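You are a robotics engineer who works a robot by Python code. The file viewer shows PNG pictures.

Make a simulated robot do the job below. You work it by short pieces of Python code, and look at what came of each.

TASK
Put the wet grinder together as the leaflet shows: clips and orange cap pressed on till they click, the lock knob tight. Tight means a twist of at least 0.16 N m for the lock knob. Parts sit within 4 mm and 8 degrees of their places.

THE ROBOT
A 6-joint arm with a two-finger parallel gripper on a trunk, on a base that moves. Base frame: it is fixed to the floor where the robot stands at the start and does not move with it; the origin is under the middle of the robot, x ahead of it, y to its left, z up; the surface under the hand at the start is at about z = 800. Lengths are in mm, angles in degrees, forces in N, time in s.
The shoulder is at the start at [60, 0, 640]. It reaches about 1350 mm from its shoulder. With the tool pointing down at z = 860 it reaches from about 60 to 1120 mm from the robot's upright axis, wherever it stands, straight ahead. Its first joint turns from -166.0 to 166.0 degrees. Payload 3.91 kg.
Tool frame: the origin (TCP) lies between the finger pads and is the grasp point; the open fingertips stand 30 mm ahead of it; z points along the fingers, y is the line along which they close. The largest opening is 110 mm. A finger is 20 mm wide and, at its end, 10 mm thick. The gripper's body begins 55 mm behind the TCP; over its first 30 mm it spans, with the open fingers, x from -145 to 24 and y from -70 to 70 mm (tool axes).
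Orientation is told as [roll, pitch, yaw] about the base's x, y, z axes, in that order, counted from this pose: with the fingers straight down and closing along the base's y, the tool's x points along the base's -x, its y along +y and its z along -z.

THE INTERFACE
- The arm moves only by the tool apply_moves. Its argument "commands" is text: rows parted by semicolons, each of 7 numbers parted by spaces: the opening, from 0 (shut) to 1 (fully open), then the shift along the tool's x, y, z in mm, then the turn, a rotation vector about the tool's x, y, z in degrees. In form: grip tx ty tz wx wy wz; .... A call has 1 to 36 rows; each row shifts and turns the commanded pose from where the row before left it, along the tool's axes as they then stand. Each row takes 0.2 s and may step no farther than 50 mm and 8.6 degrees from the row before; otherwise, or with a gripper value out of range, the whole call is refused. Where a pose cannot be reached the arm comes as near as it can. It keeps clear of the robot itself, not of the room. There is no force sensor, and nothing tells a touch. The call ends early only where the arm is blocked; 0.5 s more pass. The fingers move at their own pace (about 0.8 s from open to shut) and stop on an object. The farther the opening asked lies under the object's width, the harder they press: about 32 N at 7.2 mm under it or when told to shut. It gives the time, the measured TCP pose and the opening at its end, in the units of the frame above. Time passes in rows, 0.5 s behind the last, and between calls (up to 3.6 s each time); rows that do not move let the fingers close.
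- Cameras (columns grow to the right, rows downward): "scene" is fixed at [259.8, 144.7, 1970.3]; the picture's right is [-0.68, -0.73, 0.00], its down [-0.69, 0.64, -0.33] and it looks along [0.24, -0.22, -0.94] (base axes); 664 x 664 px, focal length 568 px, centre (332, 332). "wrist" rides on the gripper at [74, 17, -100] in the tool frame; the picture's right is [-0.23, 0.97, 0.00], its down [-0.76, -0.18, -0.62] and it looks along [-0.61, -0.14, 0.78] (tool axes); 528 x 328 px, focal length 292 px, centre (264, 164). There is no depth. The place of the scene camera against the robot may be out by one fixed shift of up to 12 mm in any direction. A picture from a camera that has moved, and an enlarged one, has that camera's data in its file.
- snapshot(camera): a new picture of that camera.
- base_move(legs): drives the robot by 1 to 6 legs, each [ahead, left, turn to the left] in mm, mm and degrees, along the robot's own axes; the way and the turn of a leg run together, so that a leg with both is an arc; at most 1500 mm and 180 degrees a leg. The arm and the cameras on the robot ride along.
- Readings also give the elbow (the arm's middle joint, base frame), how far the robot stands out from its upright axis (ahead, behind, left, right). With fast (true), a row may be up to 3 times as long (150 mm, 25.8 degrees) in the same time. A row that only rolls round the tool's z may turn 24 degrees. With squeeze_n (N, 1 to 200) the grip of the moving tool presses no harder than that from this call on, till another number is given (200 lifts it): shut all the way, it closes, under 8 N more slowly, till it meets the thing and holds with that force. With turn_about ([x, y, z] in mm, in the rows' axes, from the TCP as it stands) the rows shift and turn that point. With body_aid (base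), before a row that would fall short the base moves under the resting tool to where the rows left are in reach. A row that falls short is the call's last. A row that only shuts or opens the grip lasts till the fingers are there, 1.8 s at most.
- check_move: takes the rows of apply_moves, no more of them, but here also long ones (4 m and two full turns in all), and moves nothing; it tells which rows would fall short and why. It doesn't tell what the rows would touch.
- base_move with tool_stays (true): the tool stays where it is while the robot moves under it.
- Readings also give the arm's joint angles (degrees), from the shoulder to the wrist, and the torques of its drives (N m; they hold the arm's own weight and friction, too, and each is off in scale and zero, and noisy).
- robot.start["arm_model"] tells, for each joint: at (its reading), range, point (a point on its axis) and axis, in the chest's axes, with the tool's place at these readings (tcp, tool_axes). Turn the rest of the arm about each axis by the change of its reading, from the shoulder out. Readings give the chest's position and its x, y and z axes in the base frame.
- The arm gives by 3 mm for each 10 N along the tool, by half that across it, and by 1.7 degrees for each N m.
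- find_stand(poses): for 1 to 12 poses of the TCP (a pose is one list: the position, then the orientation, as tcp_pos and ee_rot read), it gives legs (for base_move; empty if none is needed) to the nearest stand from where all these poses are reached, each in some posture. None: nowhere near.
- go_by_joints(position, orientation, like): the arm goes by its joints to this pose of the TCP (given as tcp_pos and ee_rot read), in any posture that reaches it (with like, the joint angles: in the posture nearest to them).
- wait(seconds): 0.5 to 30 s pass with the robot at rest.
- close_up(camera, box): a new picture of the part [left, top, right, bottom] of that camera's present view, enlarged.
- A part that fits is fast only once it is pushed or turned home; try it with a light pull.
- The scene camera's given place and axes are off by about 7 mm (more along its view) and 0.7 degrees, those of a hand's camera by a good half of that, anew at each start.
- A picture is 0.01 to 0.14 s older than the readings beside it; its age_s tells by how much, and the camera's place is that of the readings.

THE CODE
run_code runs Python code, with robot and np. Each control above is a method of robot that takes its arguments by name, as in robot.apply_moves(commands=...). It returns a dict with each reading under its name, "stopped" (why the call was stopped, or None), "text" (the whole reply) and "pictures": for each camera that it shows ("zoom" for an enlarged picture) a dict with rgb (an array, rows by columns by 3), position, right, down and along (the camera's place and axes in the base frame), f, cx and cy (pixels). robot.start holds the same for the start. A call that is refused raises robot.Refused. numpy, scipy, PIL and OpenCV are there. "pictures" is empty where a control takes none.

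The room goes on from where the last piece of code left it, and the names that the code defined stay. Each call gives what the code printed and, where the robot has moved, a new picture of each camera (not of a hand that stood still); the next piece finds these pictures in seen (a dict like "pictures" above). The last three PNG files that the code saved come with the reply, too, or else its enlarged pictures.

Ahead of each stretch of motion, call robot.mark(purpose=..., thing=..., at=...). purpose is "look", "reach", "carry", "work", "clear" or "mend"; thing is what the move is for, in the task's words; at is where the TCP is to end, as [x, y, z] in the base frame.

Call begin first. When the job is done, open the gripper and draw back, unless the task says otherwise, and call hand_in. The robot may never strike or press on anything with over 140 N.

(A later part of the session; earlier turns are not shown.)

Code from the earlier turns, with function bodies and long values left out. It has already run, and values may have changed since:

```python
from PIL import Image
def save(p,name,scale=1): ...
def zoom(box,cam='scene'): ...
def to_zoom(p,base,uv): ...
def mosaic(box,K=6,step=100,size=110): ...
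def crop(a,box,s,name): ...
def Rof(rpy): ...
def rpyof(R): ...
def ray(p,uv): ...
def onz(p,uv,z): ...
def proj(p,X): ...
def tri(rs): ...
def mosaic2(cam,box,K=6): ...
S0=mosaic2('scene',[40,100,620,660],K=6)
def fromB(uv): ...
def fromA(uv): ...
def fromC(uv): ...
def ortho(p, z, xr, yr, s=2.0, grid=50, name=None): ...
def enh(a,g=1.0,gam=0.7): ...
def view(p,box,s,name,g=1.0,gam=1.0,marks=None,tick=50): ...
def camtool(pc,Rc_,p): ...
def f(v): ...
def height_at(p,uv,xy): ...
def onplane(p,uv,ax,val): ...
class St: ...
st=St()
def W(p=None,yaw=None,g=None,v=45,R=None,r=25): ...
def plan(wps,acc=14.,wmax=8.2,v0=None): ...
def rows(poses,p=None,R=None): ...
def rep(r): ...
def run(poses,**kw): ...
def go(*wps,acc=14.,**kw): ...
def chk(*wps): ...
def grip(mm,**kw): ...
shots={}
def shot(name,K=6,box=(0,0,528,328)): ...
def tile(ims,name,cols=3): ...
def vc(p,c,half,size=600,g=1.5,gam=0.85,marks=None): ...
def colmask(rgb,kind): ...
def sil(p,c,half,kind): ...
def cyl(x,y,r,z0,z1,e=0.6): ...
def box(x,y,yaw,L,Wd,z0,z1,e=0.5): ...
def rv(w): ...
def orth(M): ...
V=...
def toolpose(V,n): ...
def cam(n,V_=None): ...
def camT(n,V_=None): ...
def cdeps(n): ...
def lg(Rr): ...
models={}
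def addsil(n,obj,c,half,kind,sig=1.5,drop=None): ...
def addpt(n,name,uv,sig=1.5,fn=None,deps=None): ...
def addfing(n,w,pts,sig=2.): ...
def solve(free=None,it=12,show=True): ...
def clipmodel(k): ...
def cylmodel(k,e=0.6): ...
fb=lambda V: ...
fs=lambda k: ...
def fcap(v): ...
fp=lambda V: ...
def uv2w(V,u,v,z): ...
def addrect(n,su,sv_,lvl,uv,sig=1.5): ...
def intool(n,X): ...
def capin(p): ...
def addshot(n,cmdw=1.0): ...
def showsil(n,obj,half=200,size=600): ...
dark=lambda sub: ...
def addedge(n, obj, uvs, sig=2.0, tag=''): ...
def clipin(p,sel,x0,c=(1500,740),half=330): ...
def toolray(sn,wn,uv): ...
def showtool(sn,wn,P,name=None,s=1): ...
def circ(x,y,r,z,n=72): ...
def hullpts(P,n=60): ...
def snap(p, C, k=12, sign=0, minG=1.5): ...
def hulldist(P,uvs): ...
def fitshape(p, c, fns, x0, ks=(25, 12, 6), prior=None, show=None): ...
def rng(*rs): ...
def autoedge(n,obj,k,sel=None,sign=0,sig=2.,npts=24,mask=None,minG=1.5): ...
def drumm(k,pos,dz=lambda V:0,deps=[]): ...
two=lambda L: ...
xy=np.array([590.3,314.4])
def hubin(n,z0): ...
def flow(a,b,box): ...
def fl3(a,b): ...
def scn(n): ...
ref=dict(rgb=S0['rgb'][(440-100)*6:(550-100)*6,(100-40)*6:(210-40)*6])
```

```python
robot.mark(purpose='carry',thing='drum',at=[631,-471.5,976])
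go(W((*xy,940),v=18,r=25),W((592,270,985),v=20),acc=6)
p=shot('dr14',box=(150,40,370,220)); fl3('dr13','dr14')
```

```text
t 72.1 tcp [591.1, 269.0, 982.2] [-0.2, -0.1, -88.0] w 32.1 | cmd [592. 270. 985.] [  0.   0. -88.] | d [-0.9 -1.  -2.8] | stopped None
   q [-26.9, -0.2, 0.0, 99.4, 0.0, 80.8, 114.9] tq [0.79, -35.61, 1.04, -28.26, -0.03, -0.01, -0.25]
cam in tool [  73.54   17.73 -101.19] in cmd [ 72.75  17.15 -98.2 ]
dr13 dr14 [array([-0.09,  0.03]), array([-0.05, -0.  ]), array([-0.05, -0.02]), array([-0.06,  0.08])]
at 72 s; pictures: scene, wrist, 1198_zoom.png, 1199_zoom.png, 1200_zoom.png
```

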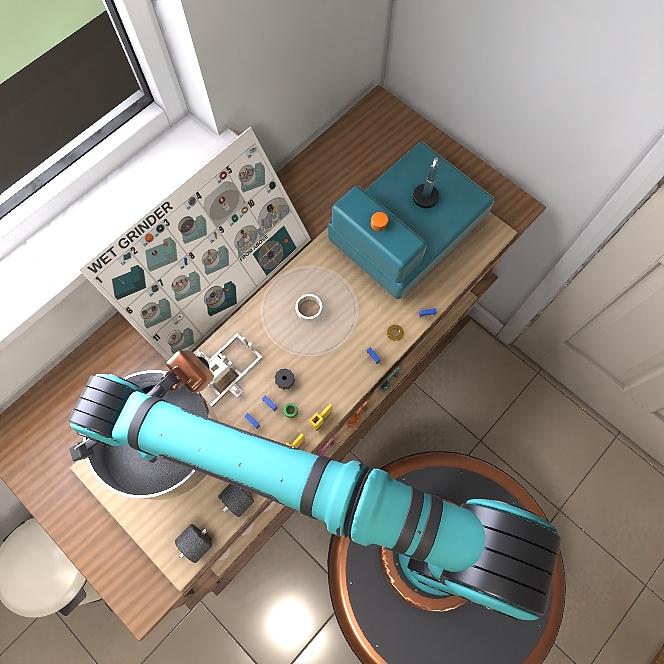

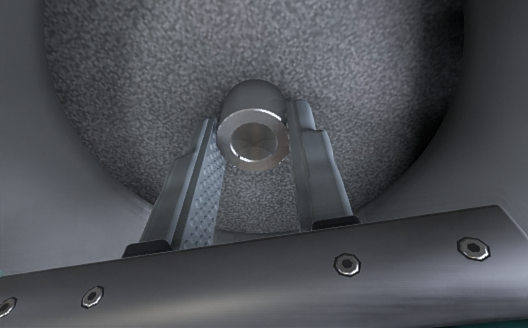

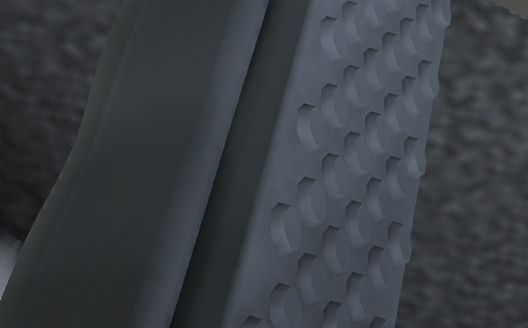

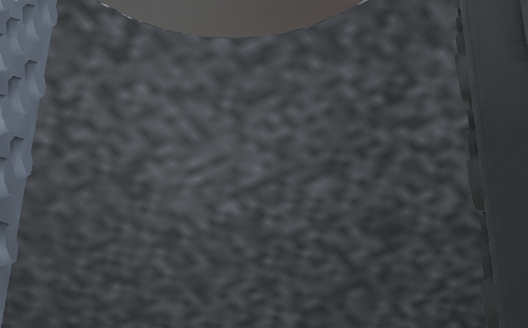

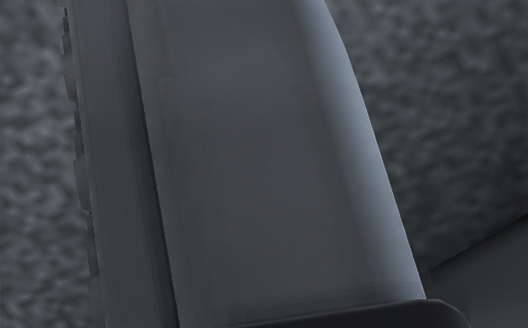

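```python
wps=[W((605,-120,1120),v=36,r=120),W((631.5,-471.8,1118),v=36)]
chk(*wps); go(*wps,acc=6)
p=shot('dr15'); addshot('dr15',0.2); save(p,'a.png',0.5)
shots['dr15c']=dict(rgb=p['rgb'][240:1320,900:2220]); fl3('dr14','dr15c')
shots['S3']=mosaic2('scene',[350,60,530,240],K=6); save(shots['S3'],'b.png')
```

```text
24 rows; every row is in reach
t 78.8 tcp [631.8, -471.4, 1117.1] [-0.2, 0.0, -88.0] w 32.1 | cmd [ 631.5 -471.8 1118. ] [  0.   0. -88.] | d [ 0.3  0.4 -0.9] | stopped None
   q [39.6, 15.2, 0.0, 66.3, 0.0, 98.4, 48.4] tq [1.07, -52.43, 1.07, -27.68, -0.14, -0.15, -0.39]
cam in tool [  73.27   16.21 -101.36] in cmd [  73.66   16.88 -100.4 ]
dr14 dr15c [array([0.05, 0.06]), array([-0.06,  0.17]), array([-0.04, -0.01]), array([0.03, 0.05])]
at 79 s; pictures: scene, wrist, a.png, b.png
```

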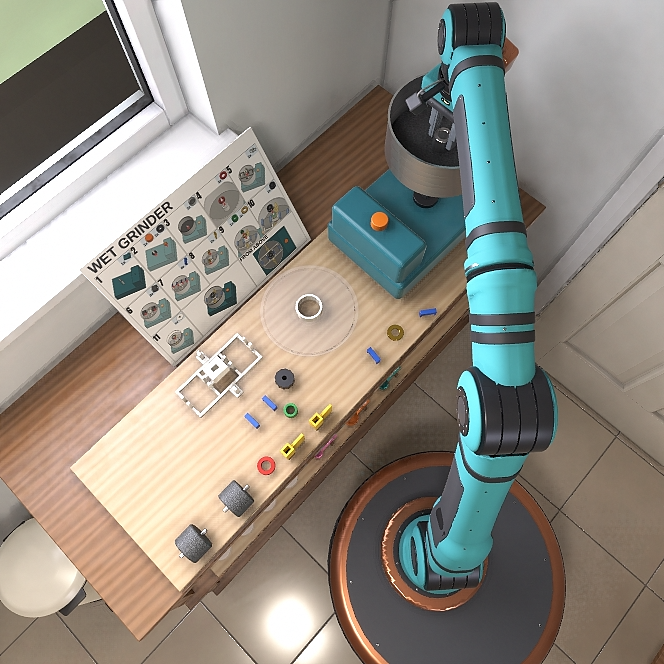

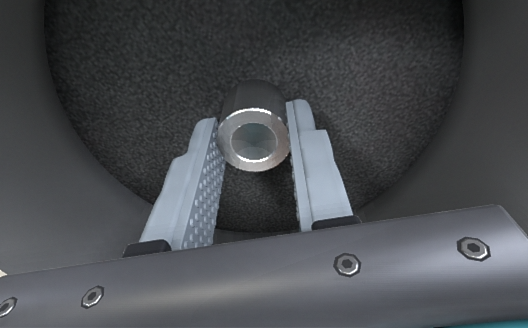

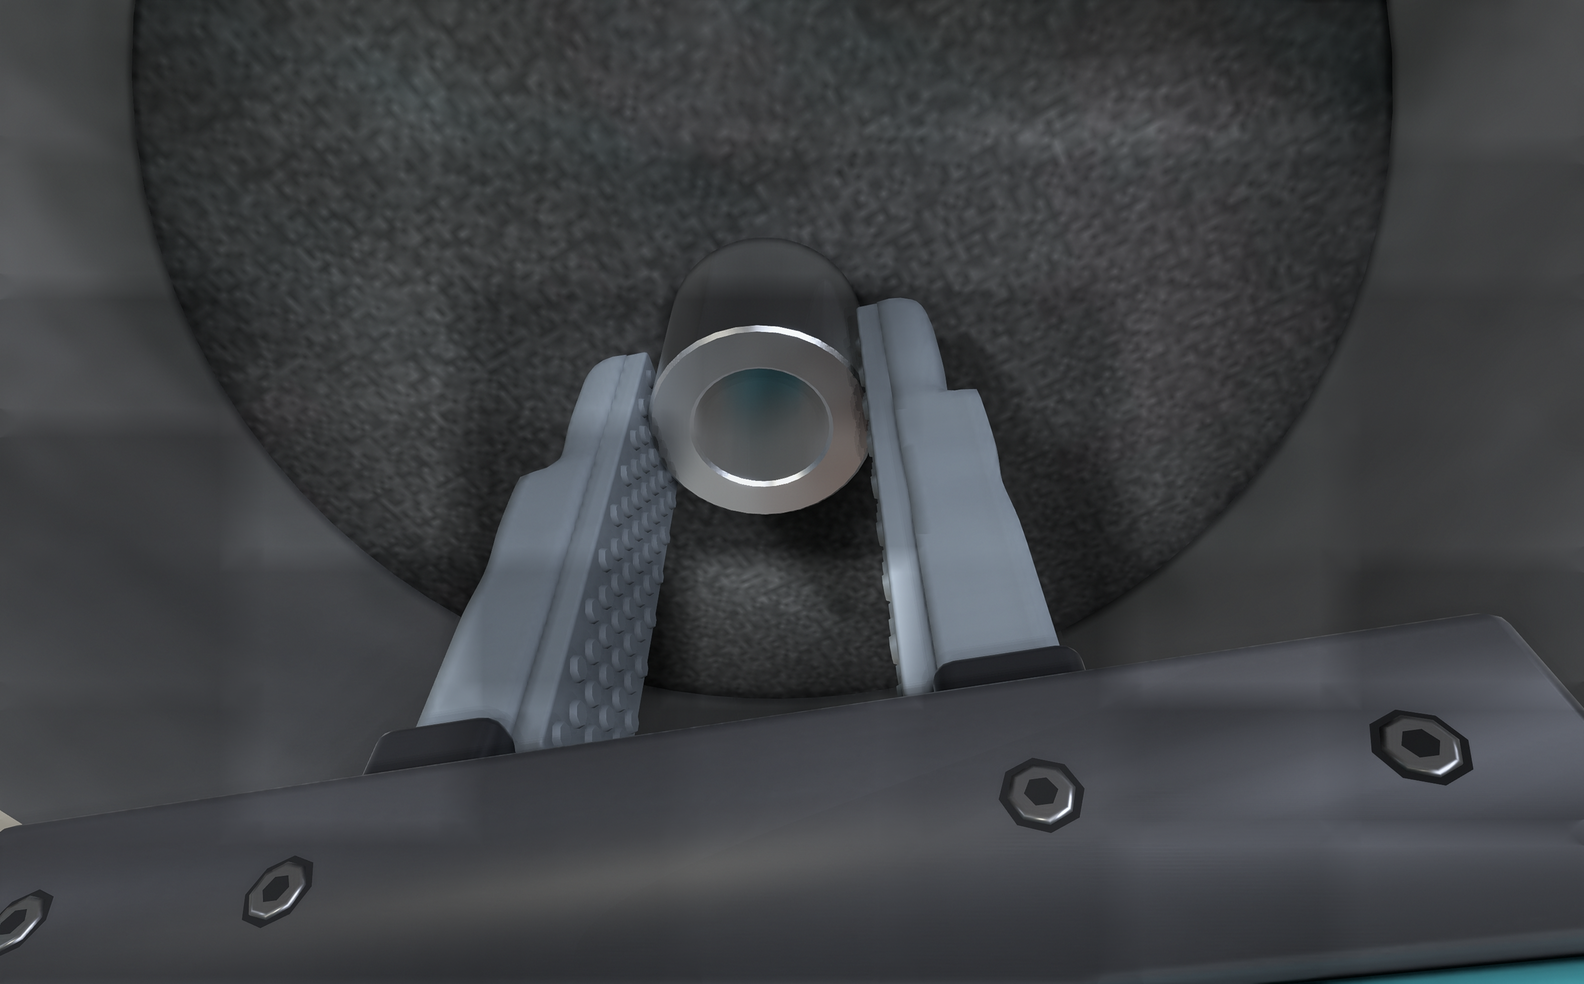

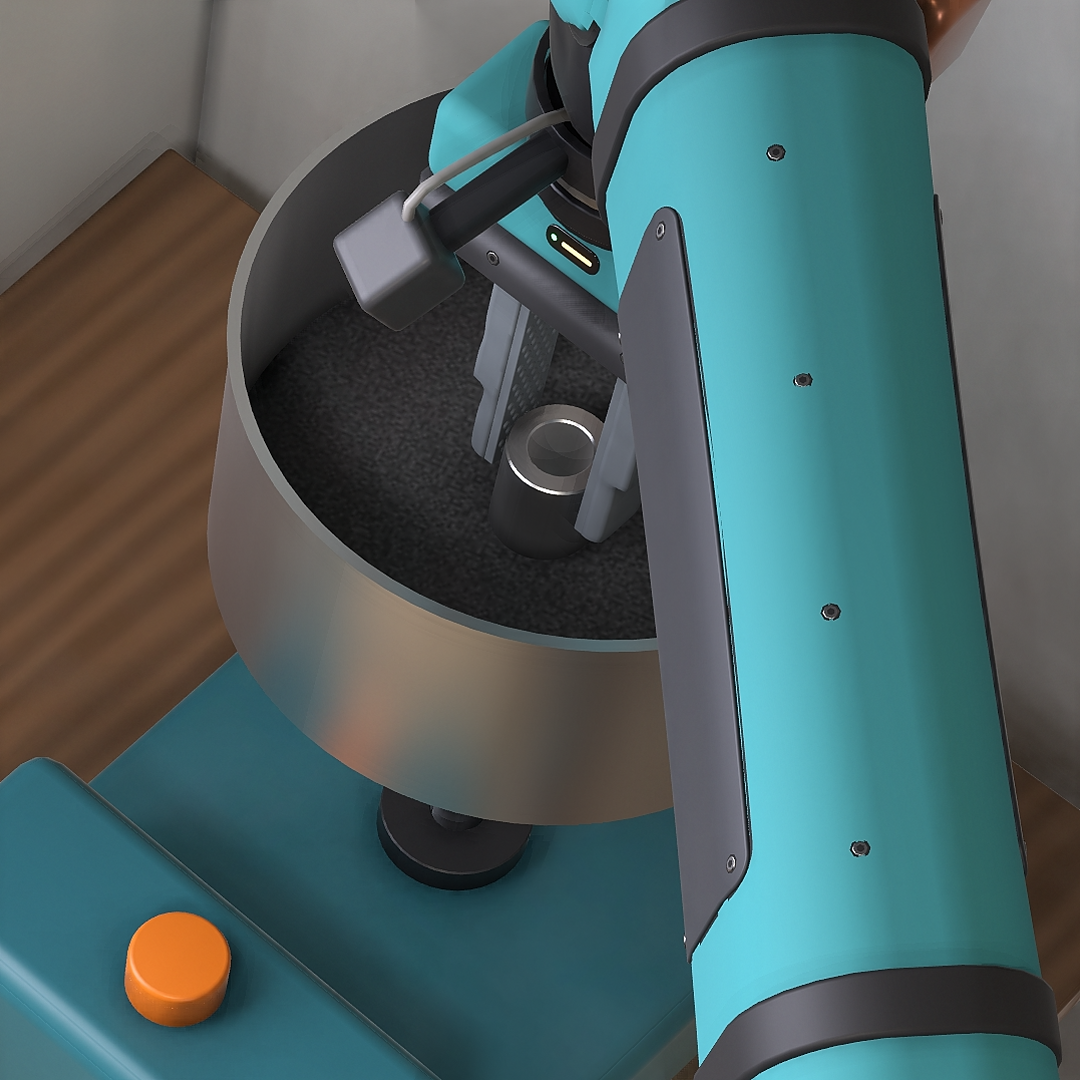

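```python
V['dh']=np.array([0.8,0,15.,0,0])   # hub top in tool, tilt about tool x,y
def held(n,key,Pl):  # Pl local points (z up, origin at reference) -> world
    def f(V):
        t,Rr=toolpose(V,n); d=V[key]; P=Pl(V)*[1,-1,-1]
        return (P@rv([d[3],d[4],0]).T+d[:3])@Rr.T+t
    return f,[key,'T_'+n]
for nm,(ri,zi) in dict(ro=(0,1),ri=(2,1),ho=(3,4),hi=(5,4),fl=(2,6),hf=(3,6)).items():
    models['dh'+nm]=held('dr15','dh',(lambda ri,zi:lambda V:circ(0,0,V['drum'][ri],V['drum'][zi]-V['drum'][4],144))(ri,zi))
addedge('dr15','dhho',two([(762,324),(765,514),(651,410),(690,350),(835,352),(700,495),(832,493)]),2)
addedge('dr15','dhhf',two([(765,237),(720,251),(810,250)]),2)
addedge('dr15','dhfl',two([(132,70),(180,300),(330,524),(760,699),(1200,535),(1350,290),(1393,70)]),3)
solve(free=['dh'],show=['dh'])
nofing=lambda e:~(((e[:,0]>850)&(e[:,0]<1330)|(e[:,0]>1740)&(e[:,0]<2170))&(e[:,1]>1000))
autoedge('dr15','dhfl',7,None,0,2.5,mask=nofing);autoedge('dr15','dhho',6,rng((205,335),(40,140)),0,2)
left=lambda e:(e[:,0]<640)&~((e[:,0]>420)&(e[:,1]<560))
autoedge('S3','dhro',9,None,0,1.2,mask=left);autoedge('S3','dhri',9,rng((60,200)),1,1.2,mask=left)
solve(free=['dh','T_dr15'],show=['dh','T_dr15'])
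autoedge('S3','dhro',4,None,0,1.2,mask=left);autoedge('S3','dhri',4,rng((60,200)),1,1.2,mask=left);autoedge('S3','dhho',5,rng((90,300)),-1,1.2)
solve(free=['dh','T_dr15'],show=['dh','T_dr15'])
ax=held('dr15','dh',lambda V:np.array([[0,0,0],[0,0,-50.5]]))[0](V); print('bore top/bottom',ax,'shaft',V['shaft'][:2])
view(shots['S3'],(150,50,750,850),1.4,'b.png',1.5,0.9,np.concatenate([proj(cam('S3'),models['dh'+nm][0](V))[::2] for nm in['ro','ri','ho']]),0);
```

```text
dh [ 0.99  0.32 14.98  0.28 -0.29] +- [0.11 0.1  0.15 0.1  0.14]
large: {'edge_dhho_dr15': 1.4, 'edge_dhhf_dr15': 1.4, 'edge_dhfl_dr15': 2.0}
T_dr15 [-1.25 -0.95 -0.28  0.1   0.17 -0.04] +- [0.3  0.35 0.48 0.12 0.11 0.12]
dh [ 1.21  0.18 14.77  0.06 -0.27] +- [0.09 0.09 0.11 0.08 0.1 ]
large: {'edge_dhhf_dr15': 1.8}
T_dr15 [-1.26 -0.61 -0.73  0.29  0.17 -0.04] +- [0.27 0.32 0.45 0.1  0.1  0.12]
dh [ 1.17  0.18 14.79  0.05 -0.15] +- [0.09 0.09 0.11 0.07 0.09]
large: {'edge_dhhf_dr15': 1.9}
bore top/bottom [[ 630.33 -471.15 1102.48]
 [ 630.14 -471.03 1051.98]] shaft [ 631.64 -471.44]
at 79 s; pictures: b.png
```

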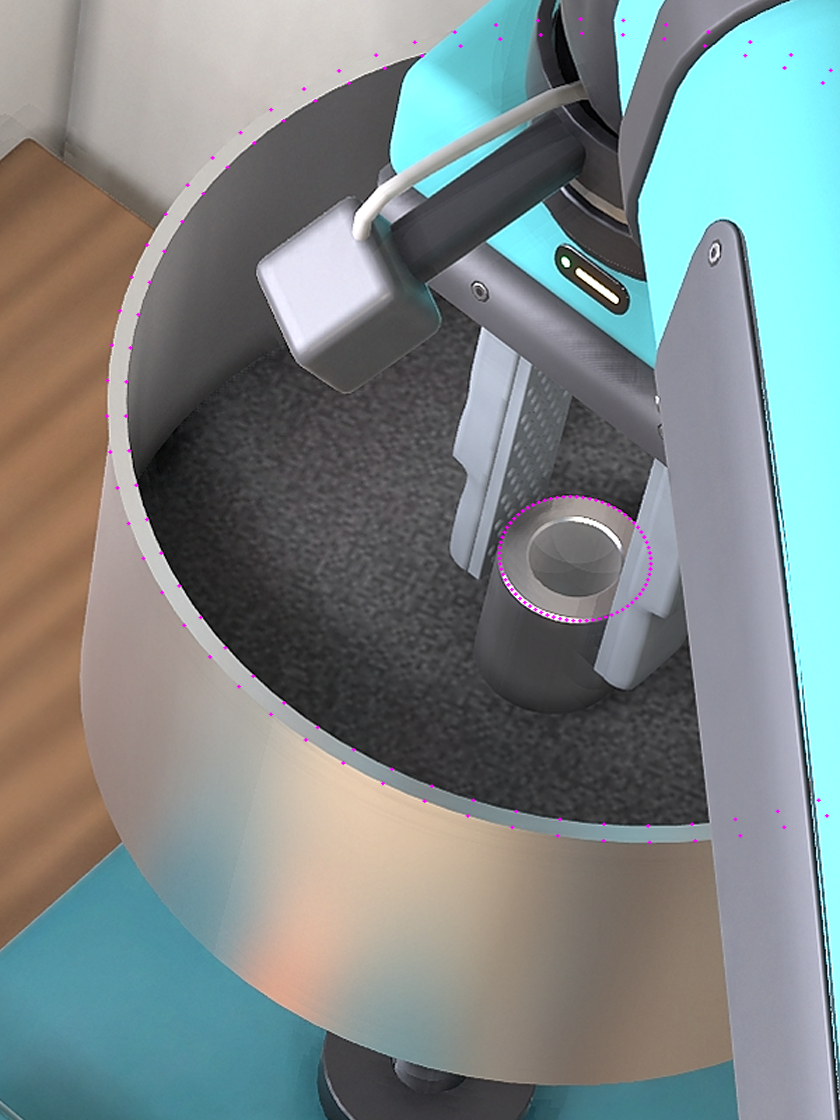

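```python
xy=st.p[:2]+[1.1,-0.3]
go(W((*xy,1100),v=10),W((*xy,1070),v=8),W((*xy,1036),v=12),acc=6)
p=shot('dr16'); addshot('dr16',0.2)
shots['dr16c']=dict(rgb=p['rgb'][240:1320,900:2220]); fl3('dr14','dr16c')
mk=proj(cam('dr16'),[[*V['shaft'][:2],V['shaft'][4]]]); print(mk)
Image.fromarray(vc(p,(1524,850),280,1000,marks=mk)).save('a.png')
```

```text
t 81.2 tcp [631.0, -471.4, 1036.0] [-0.1, 0.1, -87.9] w 32.1 | cmd [ 632.6 -472.1 1036. ] [  0.   0. -88.] | d [-1.6  0.7  0. ] | stopped None
   q [39.5, 13.9, 0.0, 76.6, 0.0, 89.3, 48.4] tq [0.91, -52.07, 0.87, -29.13, -0.18, -0.27, -0.33]
cam in tool [ 73.83  18.64 -99.1 ] in cmd [ 74.45  17.11 -99.2 ]
dr14 dr16c [array([-0.05,  0.09]), array([0.02, 0.16]), array([-0.09,  0.06]), array([0.  , 0.07])]
[[1504.93  935.97]]
crop origin (1244, 570) scale 1.7857142857142858
at 81 s; pictures: scene, wrist, a.png
```

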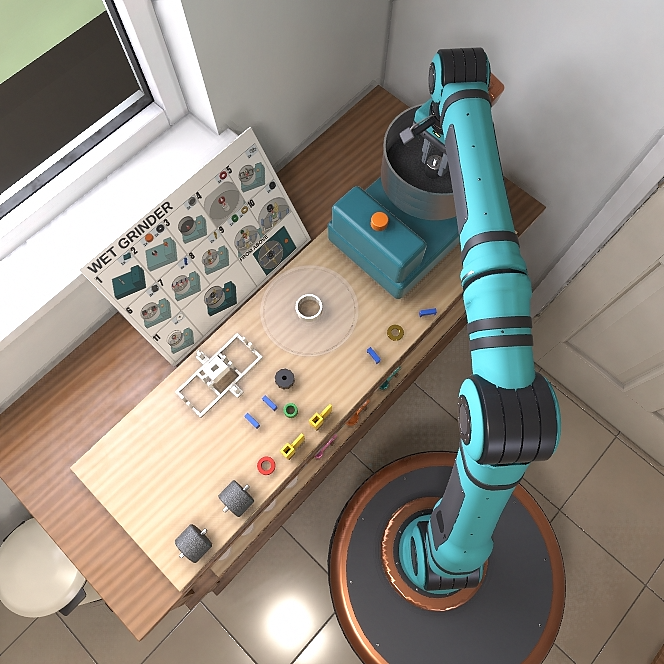

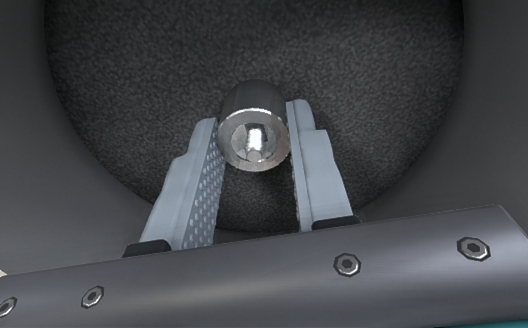

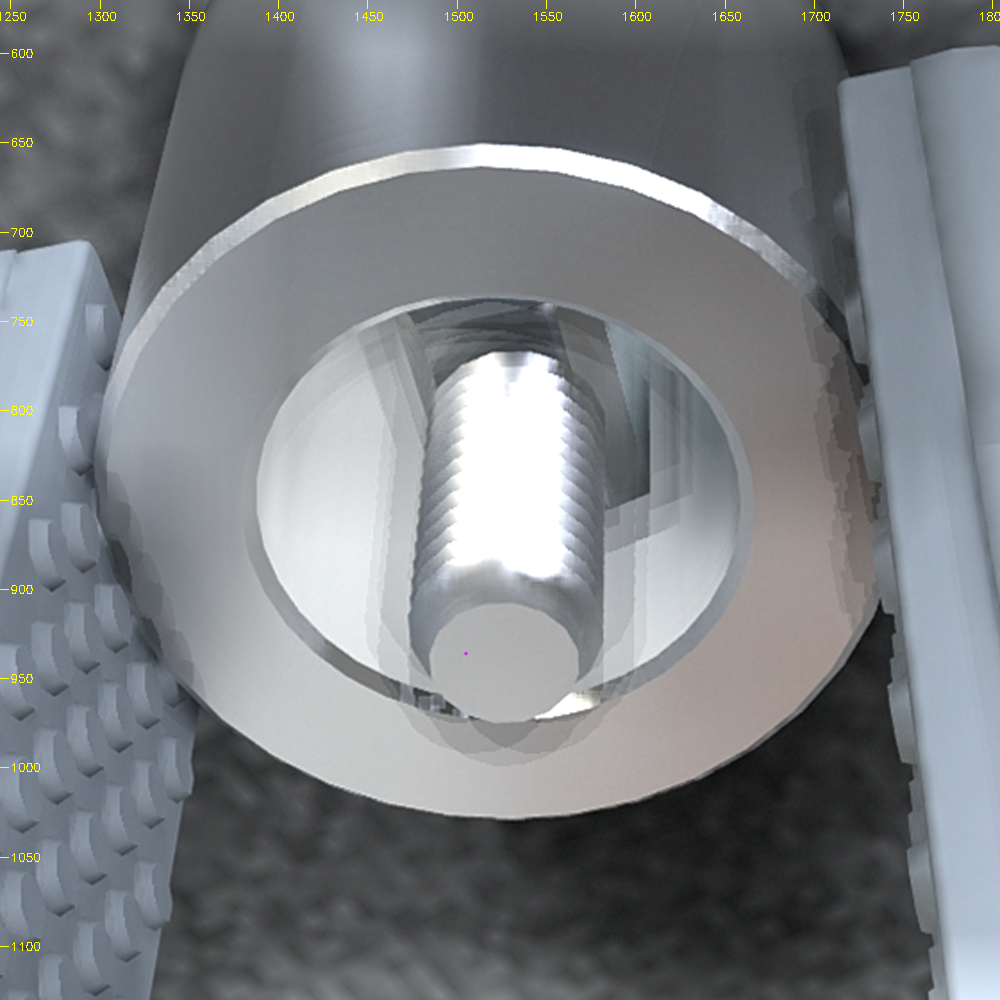

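```python
addpt('dr16','sht',(1526.5,941.5),1.5,fs(4),['shaft'])
solve(free=['T_dr16'],show=['T_dr16'])
e=intool('dr16',[*V['shaft'][:2],V['shaft'][4]]); print(e,V['dh'])
d=st.R@np.r_[e[:2]-V['dh'][:2],0]; xy=st.p[:2]+d[:2]; z=st.p[2]-(e[2]+53.8); print(xy,z)
go(W((*xy,1031),v=4),W((*xy,1020),v=4),W((*xy,990),v=10),W((*xy,z),v=4),acc=6)
p=shot('dr17'); addshot('dr17',0.2); save(p,'a.png',0.5)
shots['dr17c']=dict(rgb=p['rgb'][240:1320,900:2220]); fl3('dr14','dr17c')
```

```text
T_dr16 [-1.49  0.3  -0.63  0.05  0.13  0.02] +- [0.14 0.35 0.47 0.12 0.12 0.12]
large: {}
[0.33 0.55 4.88] [ 1.17  0.18 14.79  0.05 -0.15]
[ 633.   -472.93] 977.3220050497183
t 83.7 tcp [632.5, -472.5, 976.3] [-0.1, 0.1, -87.9] w 32.1 | cmd [ 633.   -472.93  977.32] [  0.   0. -88.] | d [-0.5   0.43 -1.02] | stopped None
   q [39.6, 14.0, 0.0, 82.7, 0.0, 83.2, 48.4] tq [1.05, -52.42, 0.45, -28.84, -0.07, -0.29, -0.26]
cam in tool [  72.24   18.58 -101.81] in cmd [  72.54   18.14 -100.88]
dr14 dr17c [array([-0.07,  0.1 ]), array([0.06, 0.19]), array([-0.1 ,  0.08]), array([ 0.63, -3.83])]
at 84 s; pictures: scene, wrist, a.png
```

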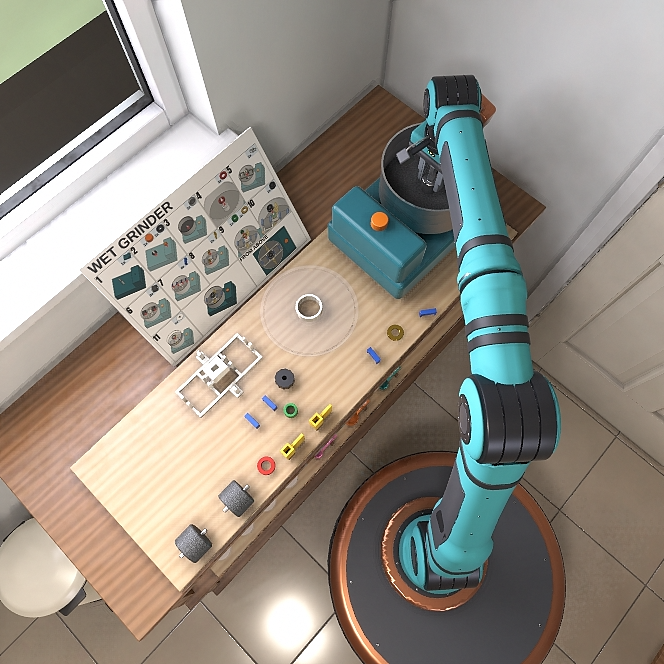

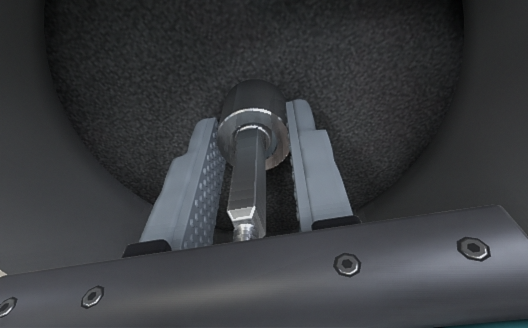

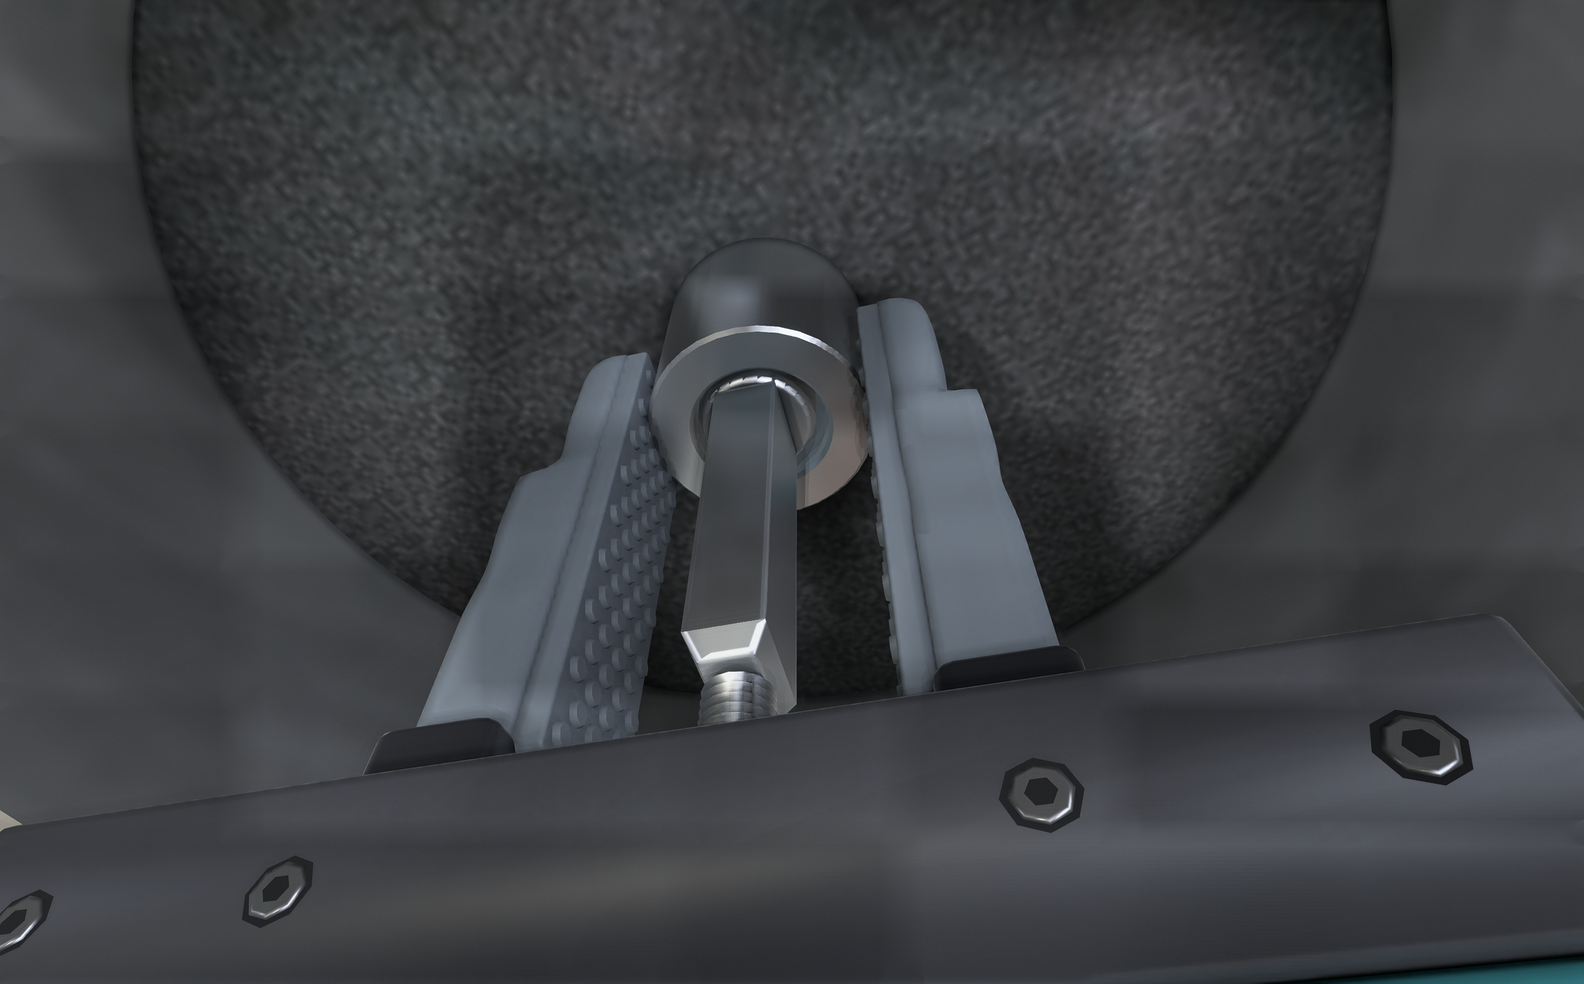

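```python
robot.mark(purpose='clear',thing='drum',at=[*xy,1060])
for sq in (24,18,14,11,8):
    r=grip(0,squeeze_n=sq)
    if r['joint torques'][3]>-22: break
print('slid at',sq)
p=shot('dr18'); addshot('dr18',0.0); save(p,'a.png',0.5)
```

```text
t 84.0 tcp [632.5, -471.9, 975.8] [-0.1, 0.1, -87.9] w 32.1 | cmd [ 633.   -472.93  977.32] [  0.   0. -88.] | d [-0.5   1.03 -1.52] | stopped None
   q [39.6, 14.0, 0.0, 82.7, 0.0, 83.2, 48.4] tq [1.19, -52.85, 0.97, -29.2, -0.18, -0.09, -0.2]
t 84.9 tcp [633.5, -473.6, 977.1] [-0.1, -0.2, -88.1] w 32.1 | cmd [ 633.   -472.93  977.32] [  0.   0. -88.] | d [ 0.5  -0.67 -0.22] | stopped None
   q [39.6, 13.9, 0.0, 82.7, -0.1, 83.0, 48.4] tq [-0.43, -49.81, 0.87, -27.02, 0.0, -0.42, -0.37]
t 85.6 tcp [631.4, -472.2, 981.2] [0.0, -0.2, -88.1] w 32.2 | cmd [ 633.   -472.93  977.32] [  0.   0. -88.] | d [-1.6   0.73  3.88] | stopped None
   q [39.6, 13.9, 0.0, 82.5, 0.0, 83.2, 48.4] tq [0.42, -45.37, 0.79, -22.6, -0.03, -0.25, -0.42]
t 85.9 tcp [631.4, -472.2, 981.3] [0.0, -0.1, -88.1] w 32.2 | cmd [ 633.   -472.93  977.32] [  0.   0. -88.] | d [-1.6   0.73  3.98] | stopped None
   q [39.6, 13.9, 0.0, 82.4, 0.0, 83.2, 48.4] tq [0.71, -43.88, 0.92, -22.85, -0.1, -0.21, -0.31]
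t 86.4 tcp [631.4, -472.2, 981.3] [-0.1, -0.1, -88.1] w 32.2 | cmd [ 633.   -472.93  977.32] [  0.   0. -88.] | d [-1.6   0.73  3.98] | stopped None
   q [39.6, 14.0, 0.0, 82.4, 0.0, 83.4, 48.4] tq [0.54, -41.79, 1.86, -21.85, -0.08, -0.32, -0.26]
slid at 8
cam in tool [ 74.16  18.2  -99.96] in cmd [  75.08   16.93 -103.78]
at 86 s; pictures: scene, wrist, a.png
```

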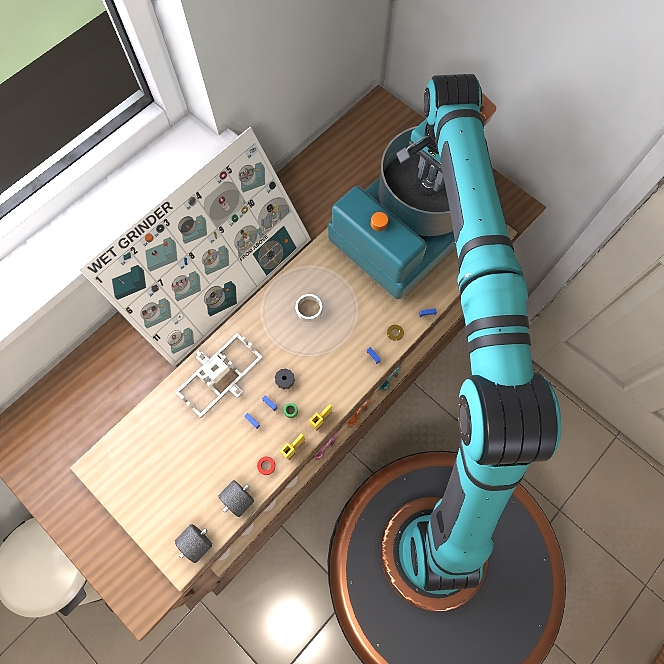

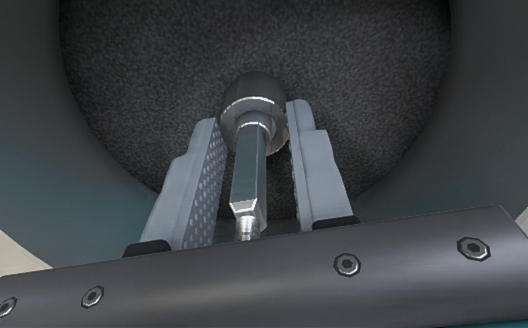

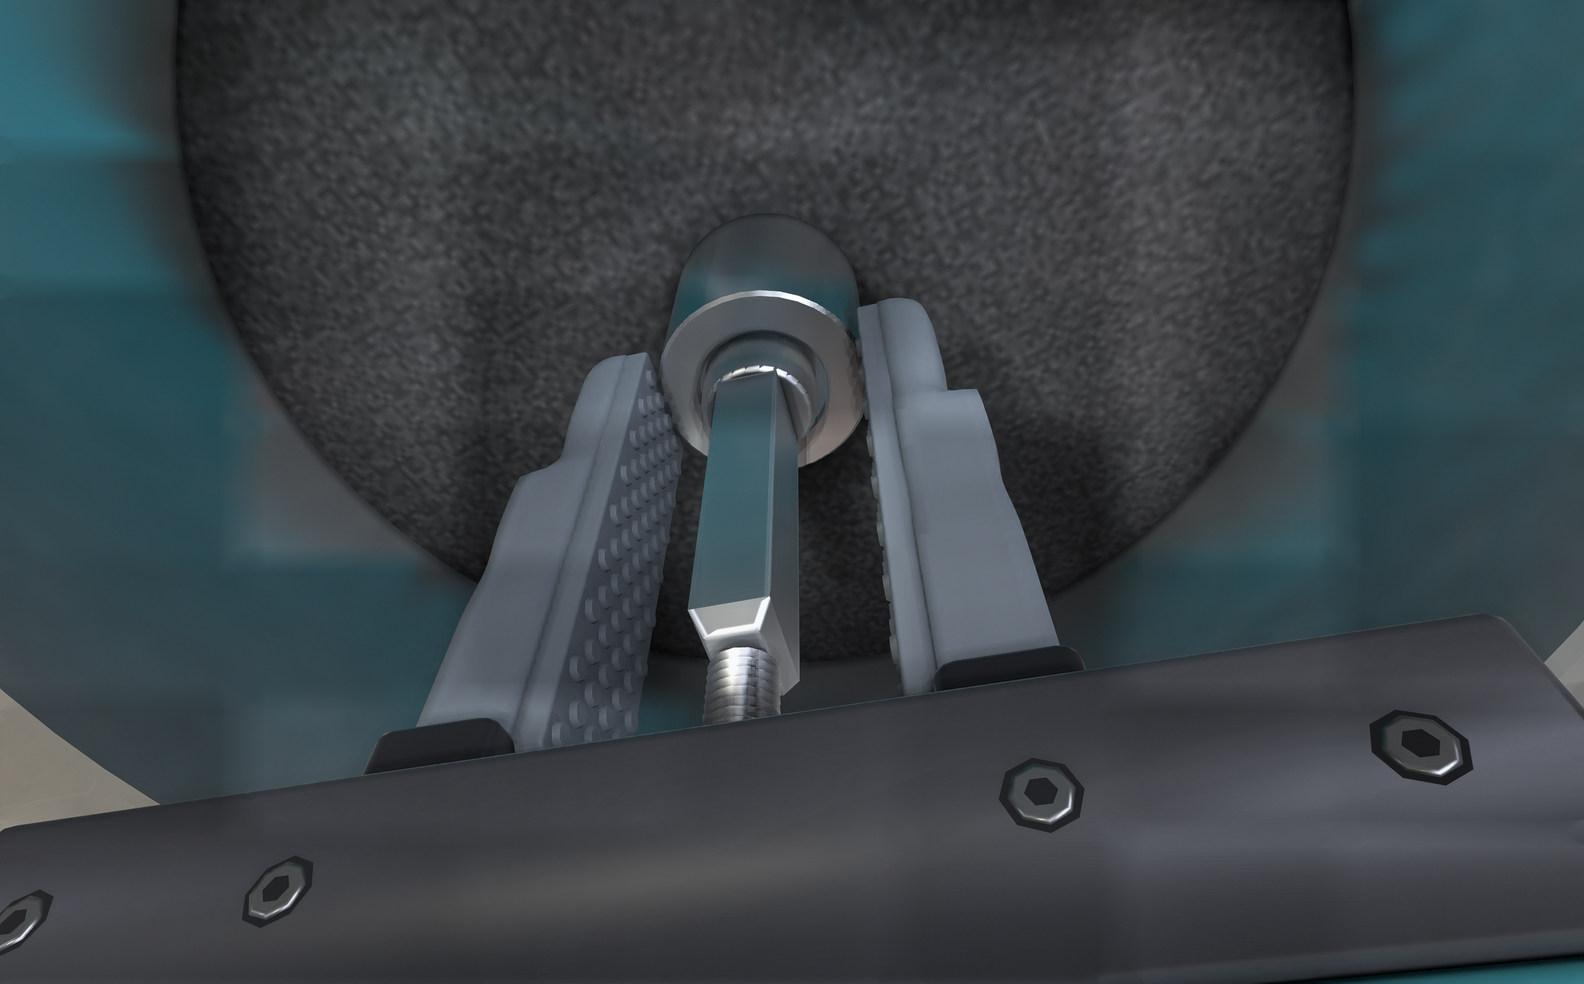

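```python
addrect('dr18',-1,1,1,(1376,1217),2.5);addrect('dr18',1,1,1,(1540,1193),2.5);addrect('dr18',1,-1,1,(1600,1364),2.5);addrect('dr18',1,1,0,(1552,745),3)
V['dseat']=np.array([631.6,-471.4,92.]); drumm('ds',lambda V:V['dseat'][:2],lambda V:V['dseat'][2],['dseat'])
addedge('dr18','dsho',two([(765,290),(661,372),(700,311),(830,312),(820,460),(690,441)]),2.5)
addedge('dr18','dsfl',two([(176,70),(220,300),(380,526),(1180,515),(1310,285),(1355,80)]),4)
solve(free=['dseat','T_dr18'],show=['dseat','T_dr18'])
autoedge('dr18','dsfl',8,None,0,2.5,mask=nofing);autoedge('dr18','dsho',6,rng((205,335),(30,60),(120,150)),0,2)
solve(show=['dseat','drum','shaft','zb','T_dr18'])
print('hub top',V['drum'][4]+V['dseat'][2],'drum bottom',V['zb']+V['dseat'][2],'ring top',V['shaft'][2]+V['black'][3])
V['red']=np.array([445,160,17.5,7.]); cylmodel('red',0.5); addsil('S0','red',fromA((577,873)),70,'red',1)
V['green']=np.array([492,52,14,16.]); cylmodel('green',0.5); addsil('S0','green',fromA((724,543)),60,'green',1)
V['clipC']=np.array([528,73,3.7]);V['clipD']=np.array([525,124,3.7]);clipmodel('clipC');clipmodel('clipD')
addsil('S0','clipC',fromA((597,499)),62,'blue',1);addsil('S0','clipD',fromA((492,605)),62,'blue',1)
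solve(free=['red','green','clipC','clipD'])
shots['S4']=mosaic2('scene',[165,322,275,432],K=6)
view(shots['S4'],(40,40,640,620),2.6,'a.png',0.9,1.6,None,20);
```

```text
T_dr18 [-1.04  0.44  3.32  0.13 -0.2  -0.05] +- [0.11 0.32 0.33 0.12 0.1  0.13]
dseat [ 632.45 -471.35   91.71] +- [0.21 0.36 0.41]
large: {'pt_rect-111_dr18': 1.3, 'edge_dsfl_dr18': 3.4}
zb [812.13] +- [0.77]
shaft [ 631.8  -471.45  892.61  962.42 1030.49] +- [0.21 0.23 0.83 0.79 0.84]
drum [107.05 908.08 103.03  16.68 862.9   10.41 830.89] +- [0.12 0.84 0.12 0.04 0.86 0.04 0.89]
T_dr18 [-0.91  0.52  3.35  0.08 -0.01 -0.06] +- [0.23 0.36 0.39 0.1  0.08 0.13]
dseat [ 632.39 -471.19   91.64] +- [0.27 0.41 0.54]
large: {'pt_pin_w0': 1.5, 'pt_rect1-10_pin1': 1.0, 'pt_rect-110_S0': 1.3, 'fing_cap2': 1.1, 'pose_br1': 1.2, 'sil_clipB_br3': 1.1, 'pose_dr1': 1.2, 'edge_dhhf_dr15': 2.0, 'pt_rect-111_dr18': 1.1}
hub top 954.5387275757702 drum bottom [903.76] ring top 904.3330408451809
red [445.24 162.6   18.03   5.5 ] +- [0.44 0.16 0.29 4.57]
green [496.58  52.49  14.3    2.51] +- [0.41 0.23 0.29 3.42]
clipC [536.21  74.9    5.23] +- [0.21 0.18 0.69]
clipD [531.75 125.15   4.34] +- [0.17 0.16 0.64]
large: {'sil_clipC_S0': 1.8}
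at 86 s; pictures: a.png
```

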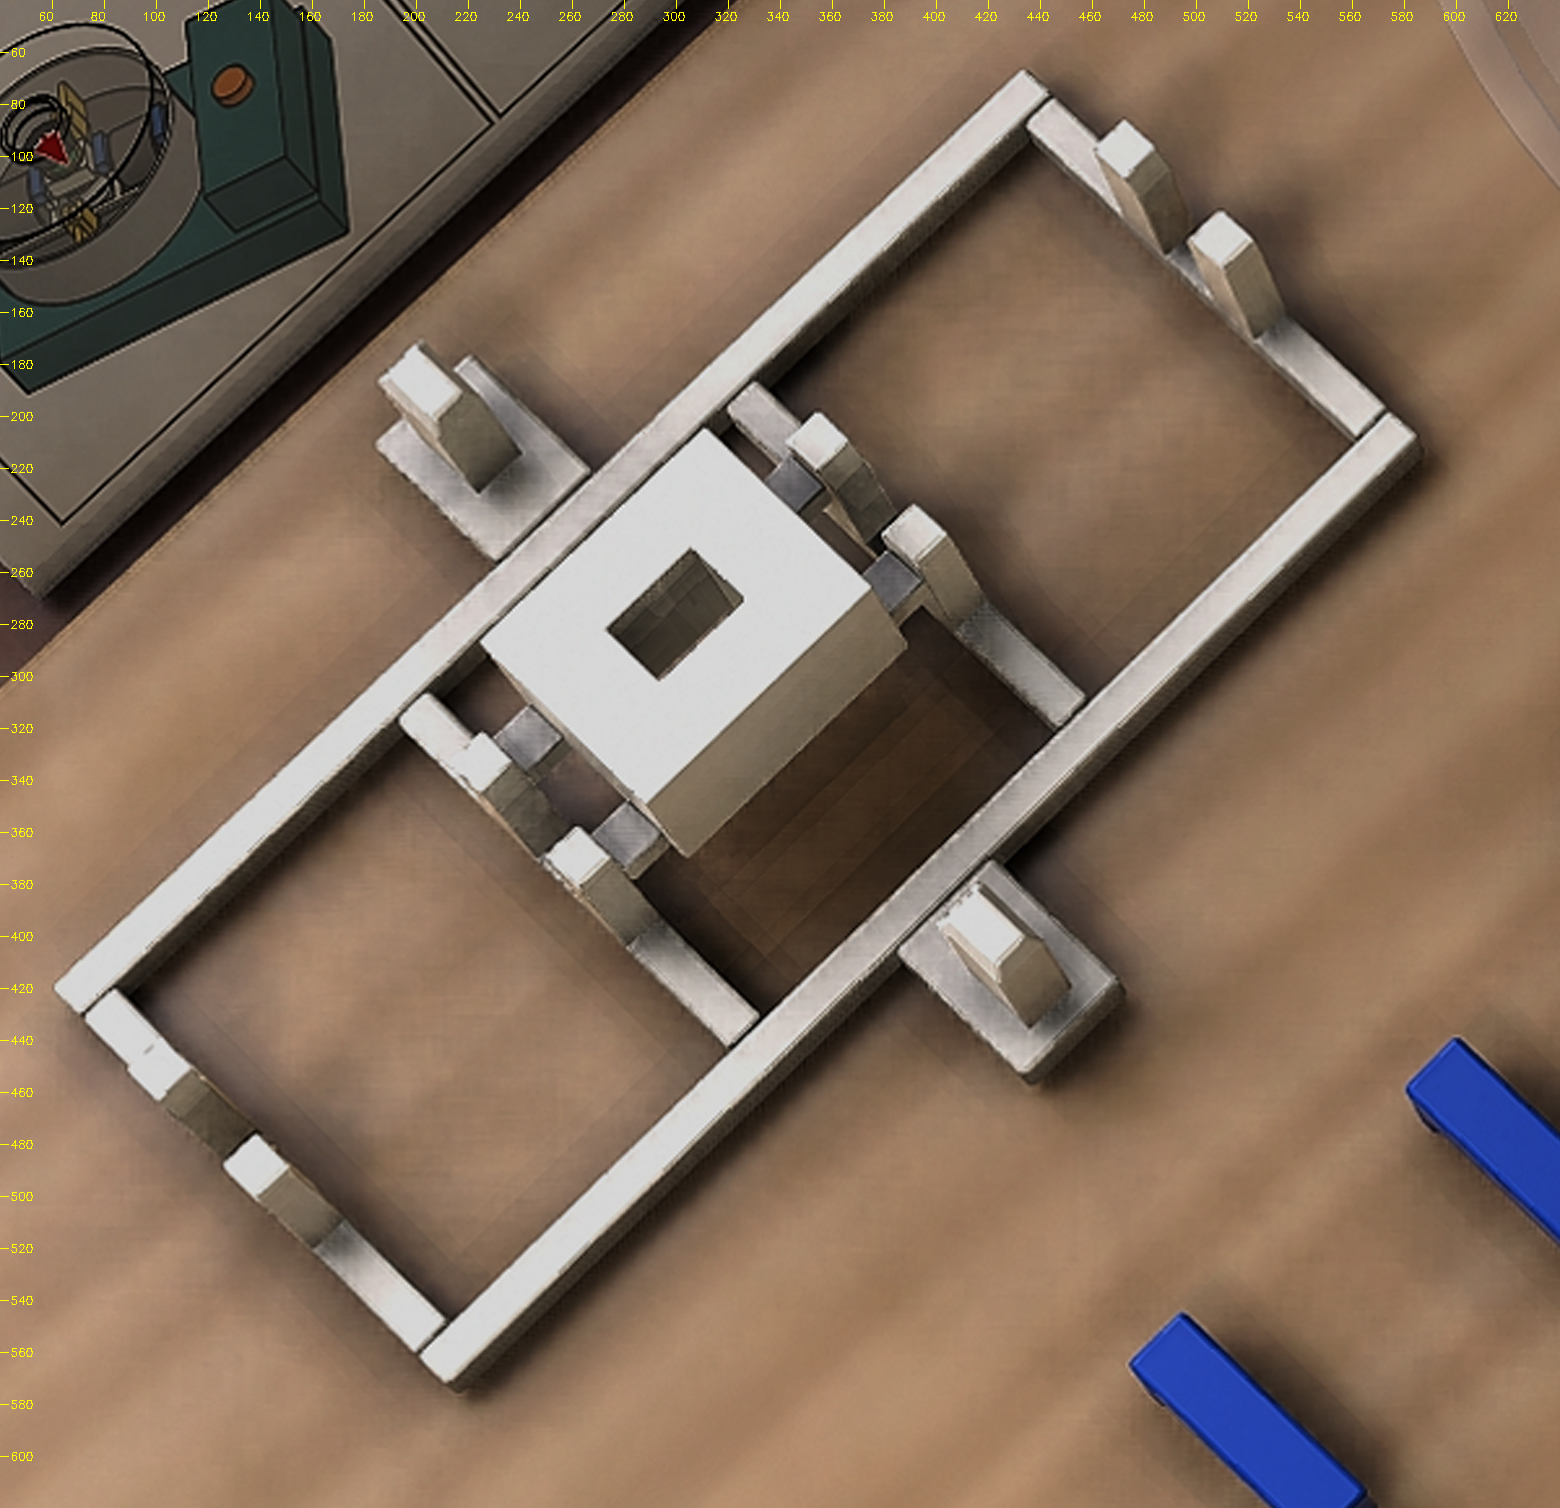

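```python
grip(48,squeeze_n=15)
robot.mark(purpose='reach',thing='red ring',at=[445,162.5,843])
wps=[W((*xy,1075),v=30,r=25),W((500,-80,1050),g=52,r=120),W((445,163,895),-88,g=50)]
chk(*wps); go(*wps)
p=shot('rd1'); save(p,'a.png',0.5); addshot('rd1',0.6)
c=proj(cam('rd1'),[*V['red'][:2],817]); addsil('rd1','red',c,230,'red',2)
solve(free=['red','T_rd1'])
print(intool('rd1',[*V['red'][:2],V['zb'][0]]))
```

```text
t 87.0 tcp [632.1, -472.9, 976.7] [-0.1, 0.0, -88.0] w 48.5 | cmd [ 633.   -472.93  977.32] [  0.   0. -88.] | d [-0.9   0.03 -0.62] | stopped None
   q [39.6, 14.1, 0.0, 82.6, 0.0, 83.1, 48.4] tq [0.72, -40.04, 1.57, -18.83, -0.03, -0.18, -0.29]
22 rows; every row is in reach
t 92.6 tcp [444.1, 162.4, 891.8] [-0.1, 0.1, -88.2] w 50.5 | cmd [445. 163. 895.] [  0.   0. -88.] | d [-0.9 -0.6 -3.2] | stopped None
   q [-23.0, -16.1, 0.0, 123.9, 0.1, 72.1, 111.1] tq [1.19, -8.69, 1.26, -17.23, -0.05, -0.11, -0.36]
cam in tool [  73.95   17.75 -101.5 ] in cmd [ 73.14  17.26 -98.4 ]
red [445.17 162.49  17.92   7.19] +- [0.16 0.15 0.12 0.73]
T_rd1 [-1.12  0.49 -2.25  0.08  0.12 -0.11] +- [0.21 0.26 0.5  0.09 0.09 0.09]
large: {'pose_rd1': 1.2}
[-1.16  1.42 80.62]
at 93 s; pictures: scene, wrist, a.png
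```

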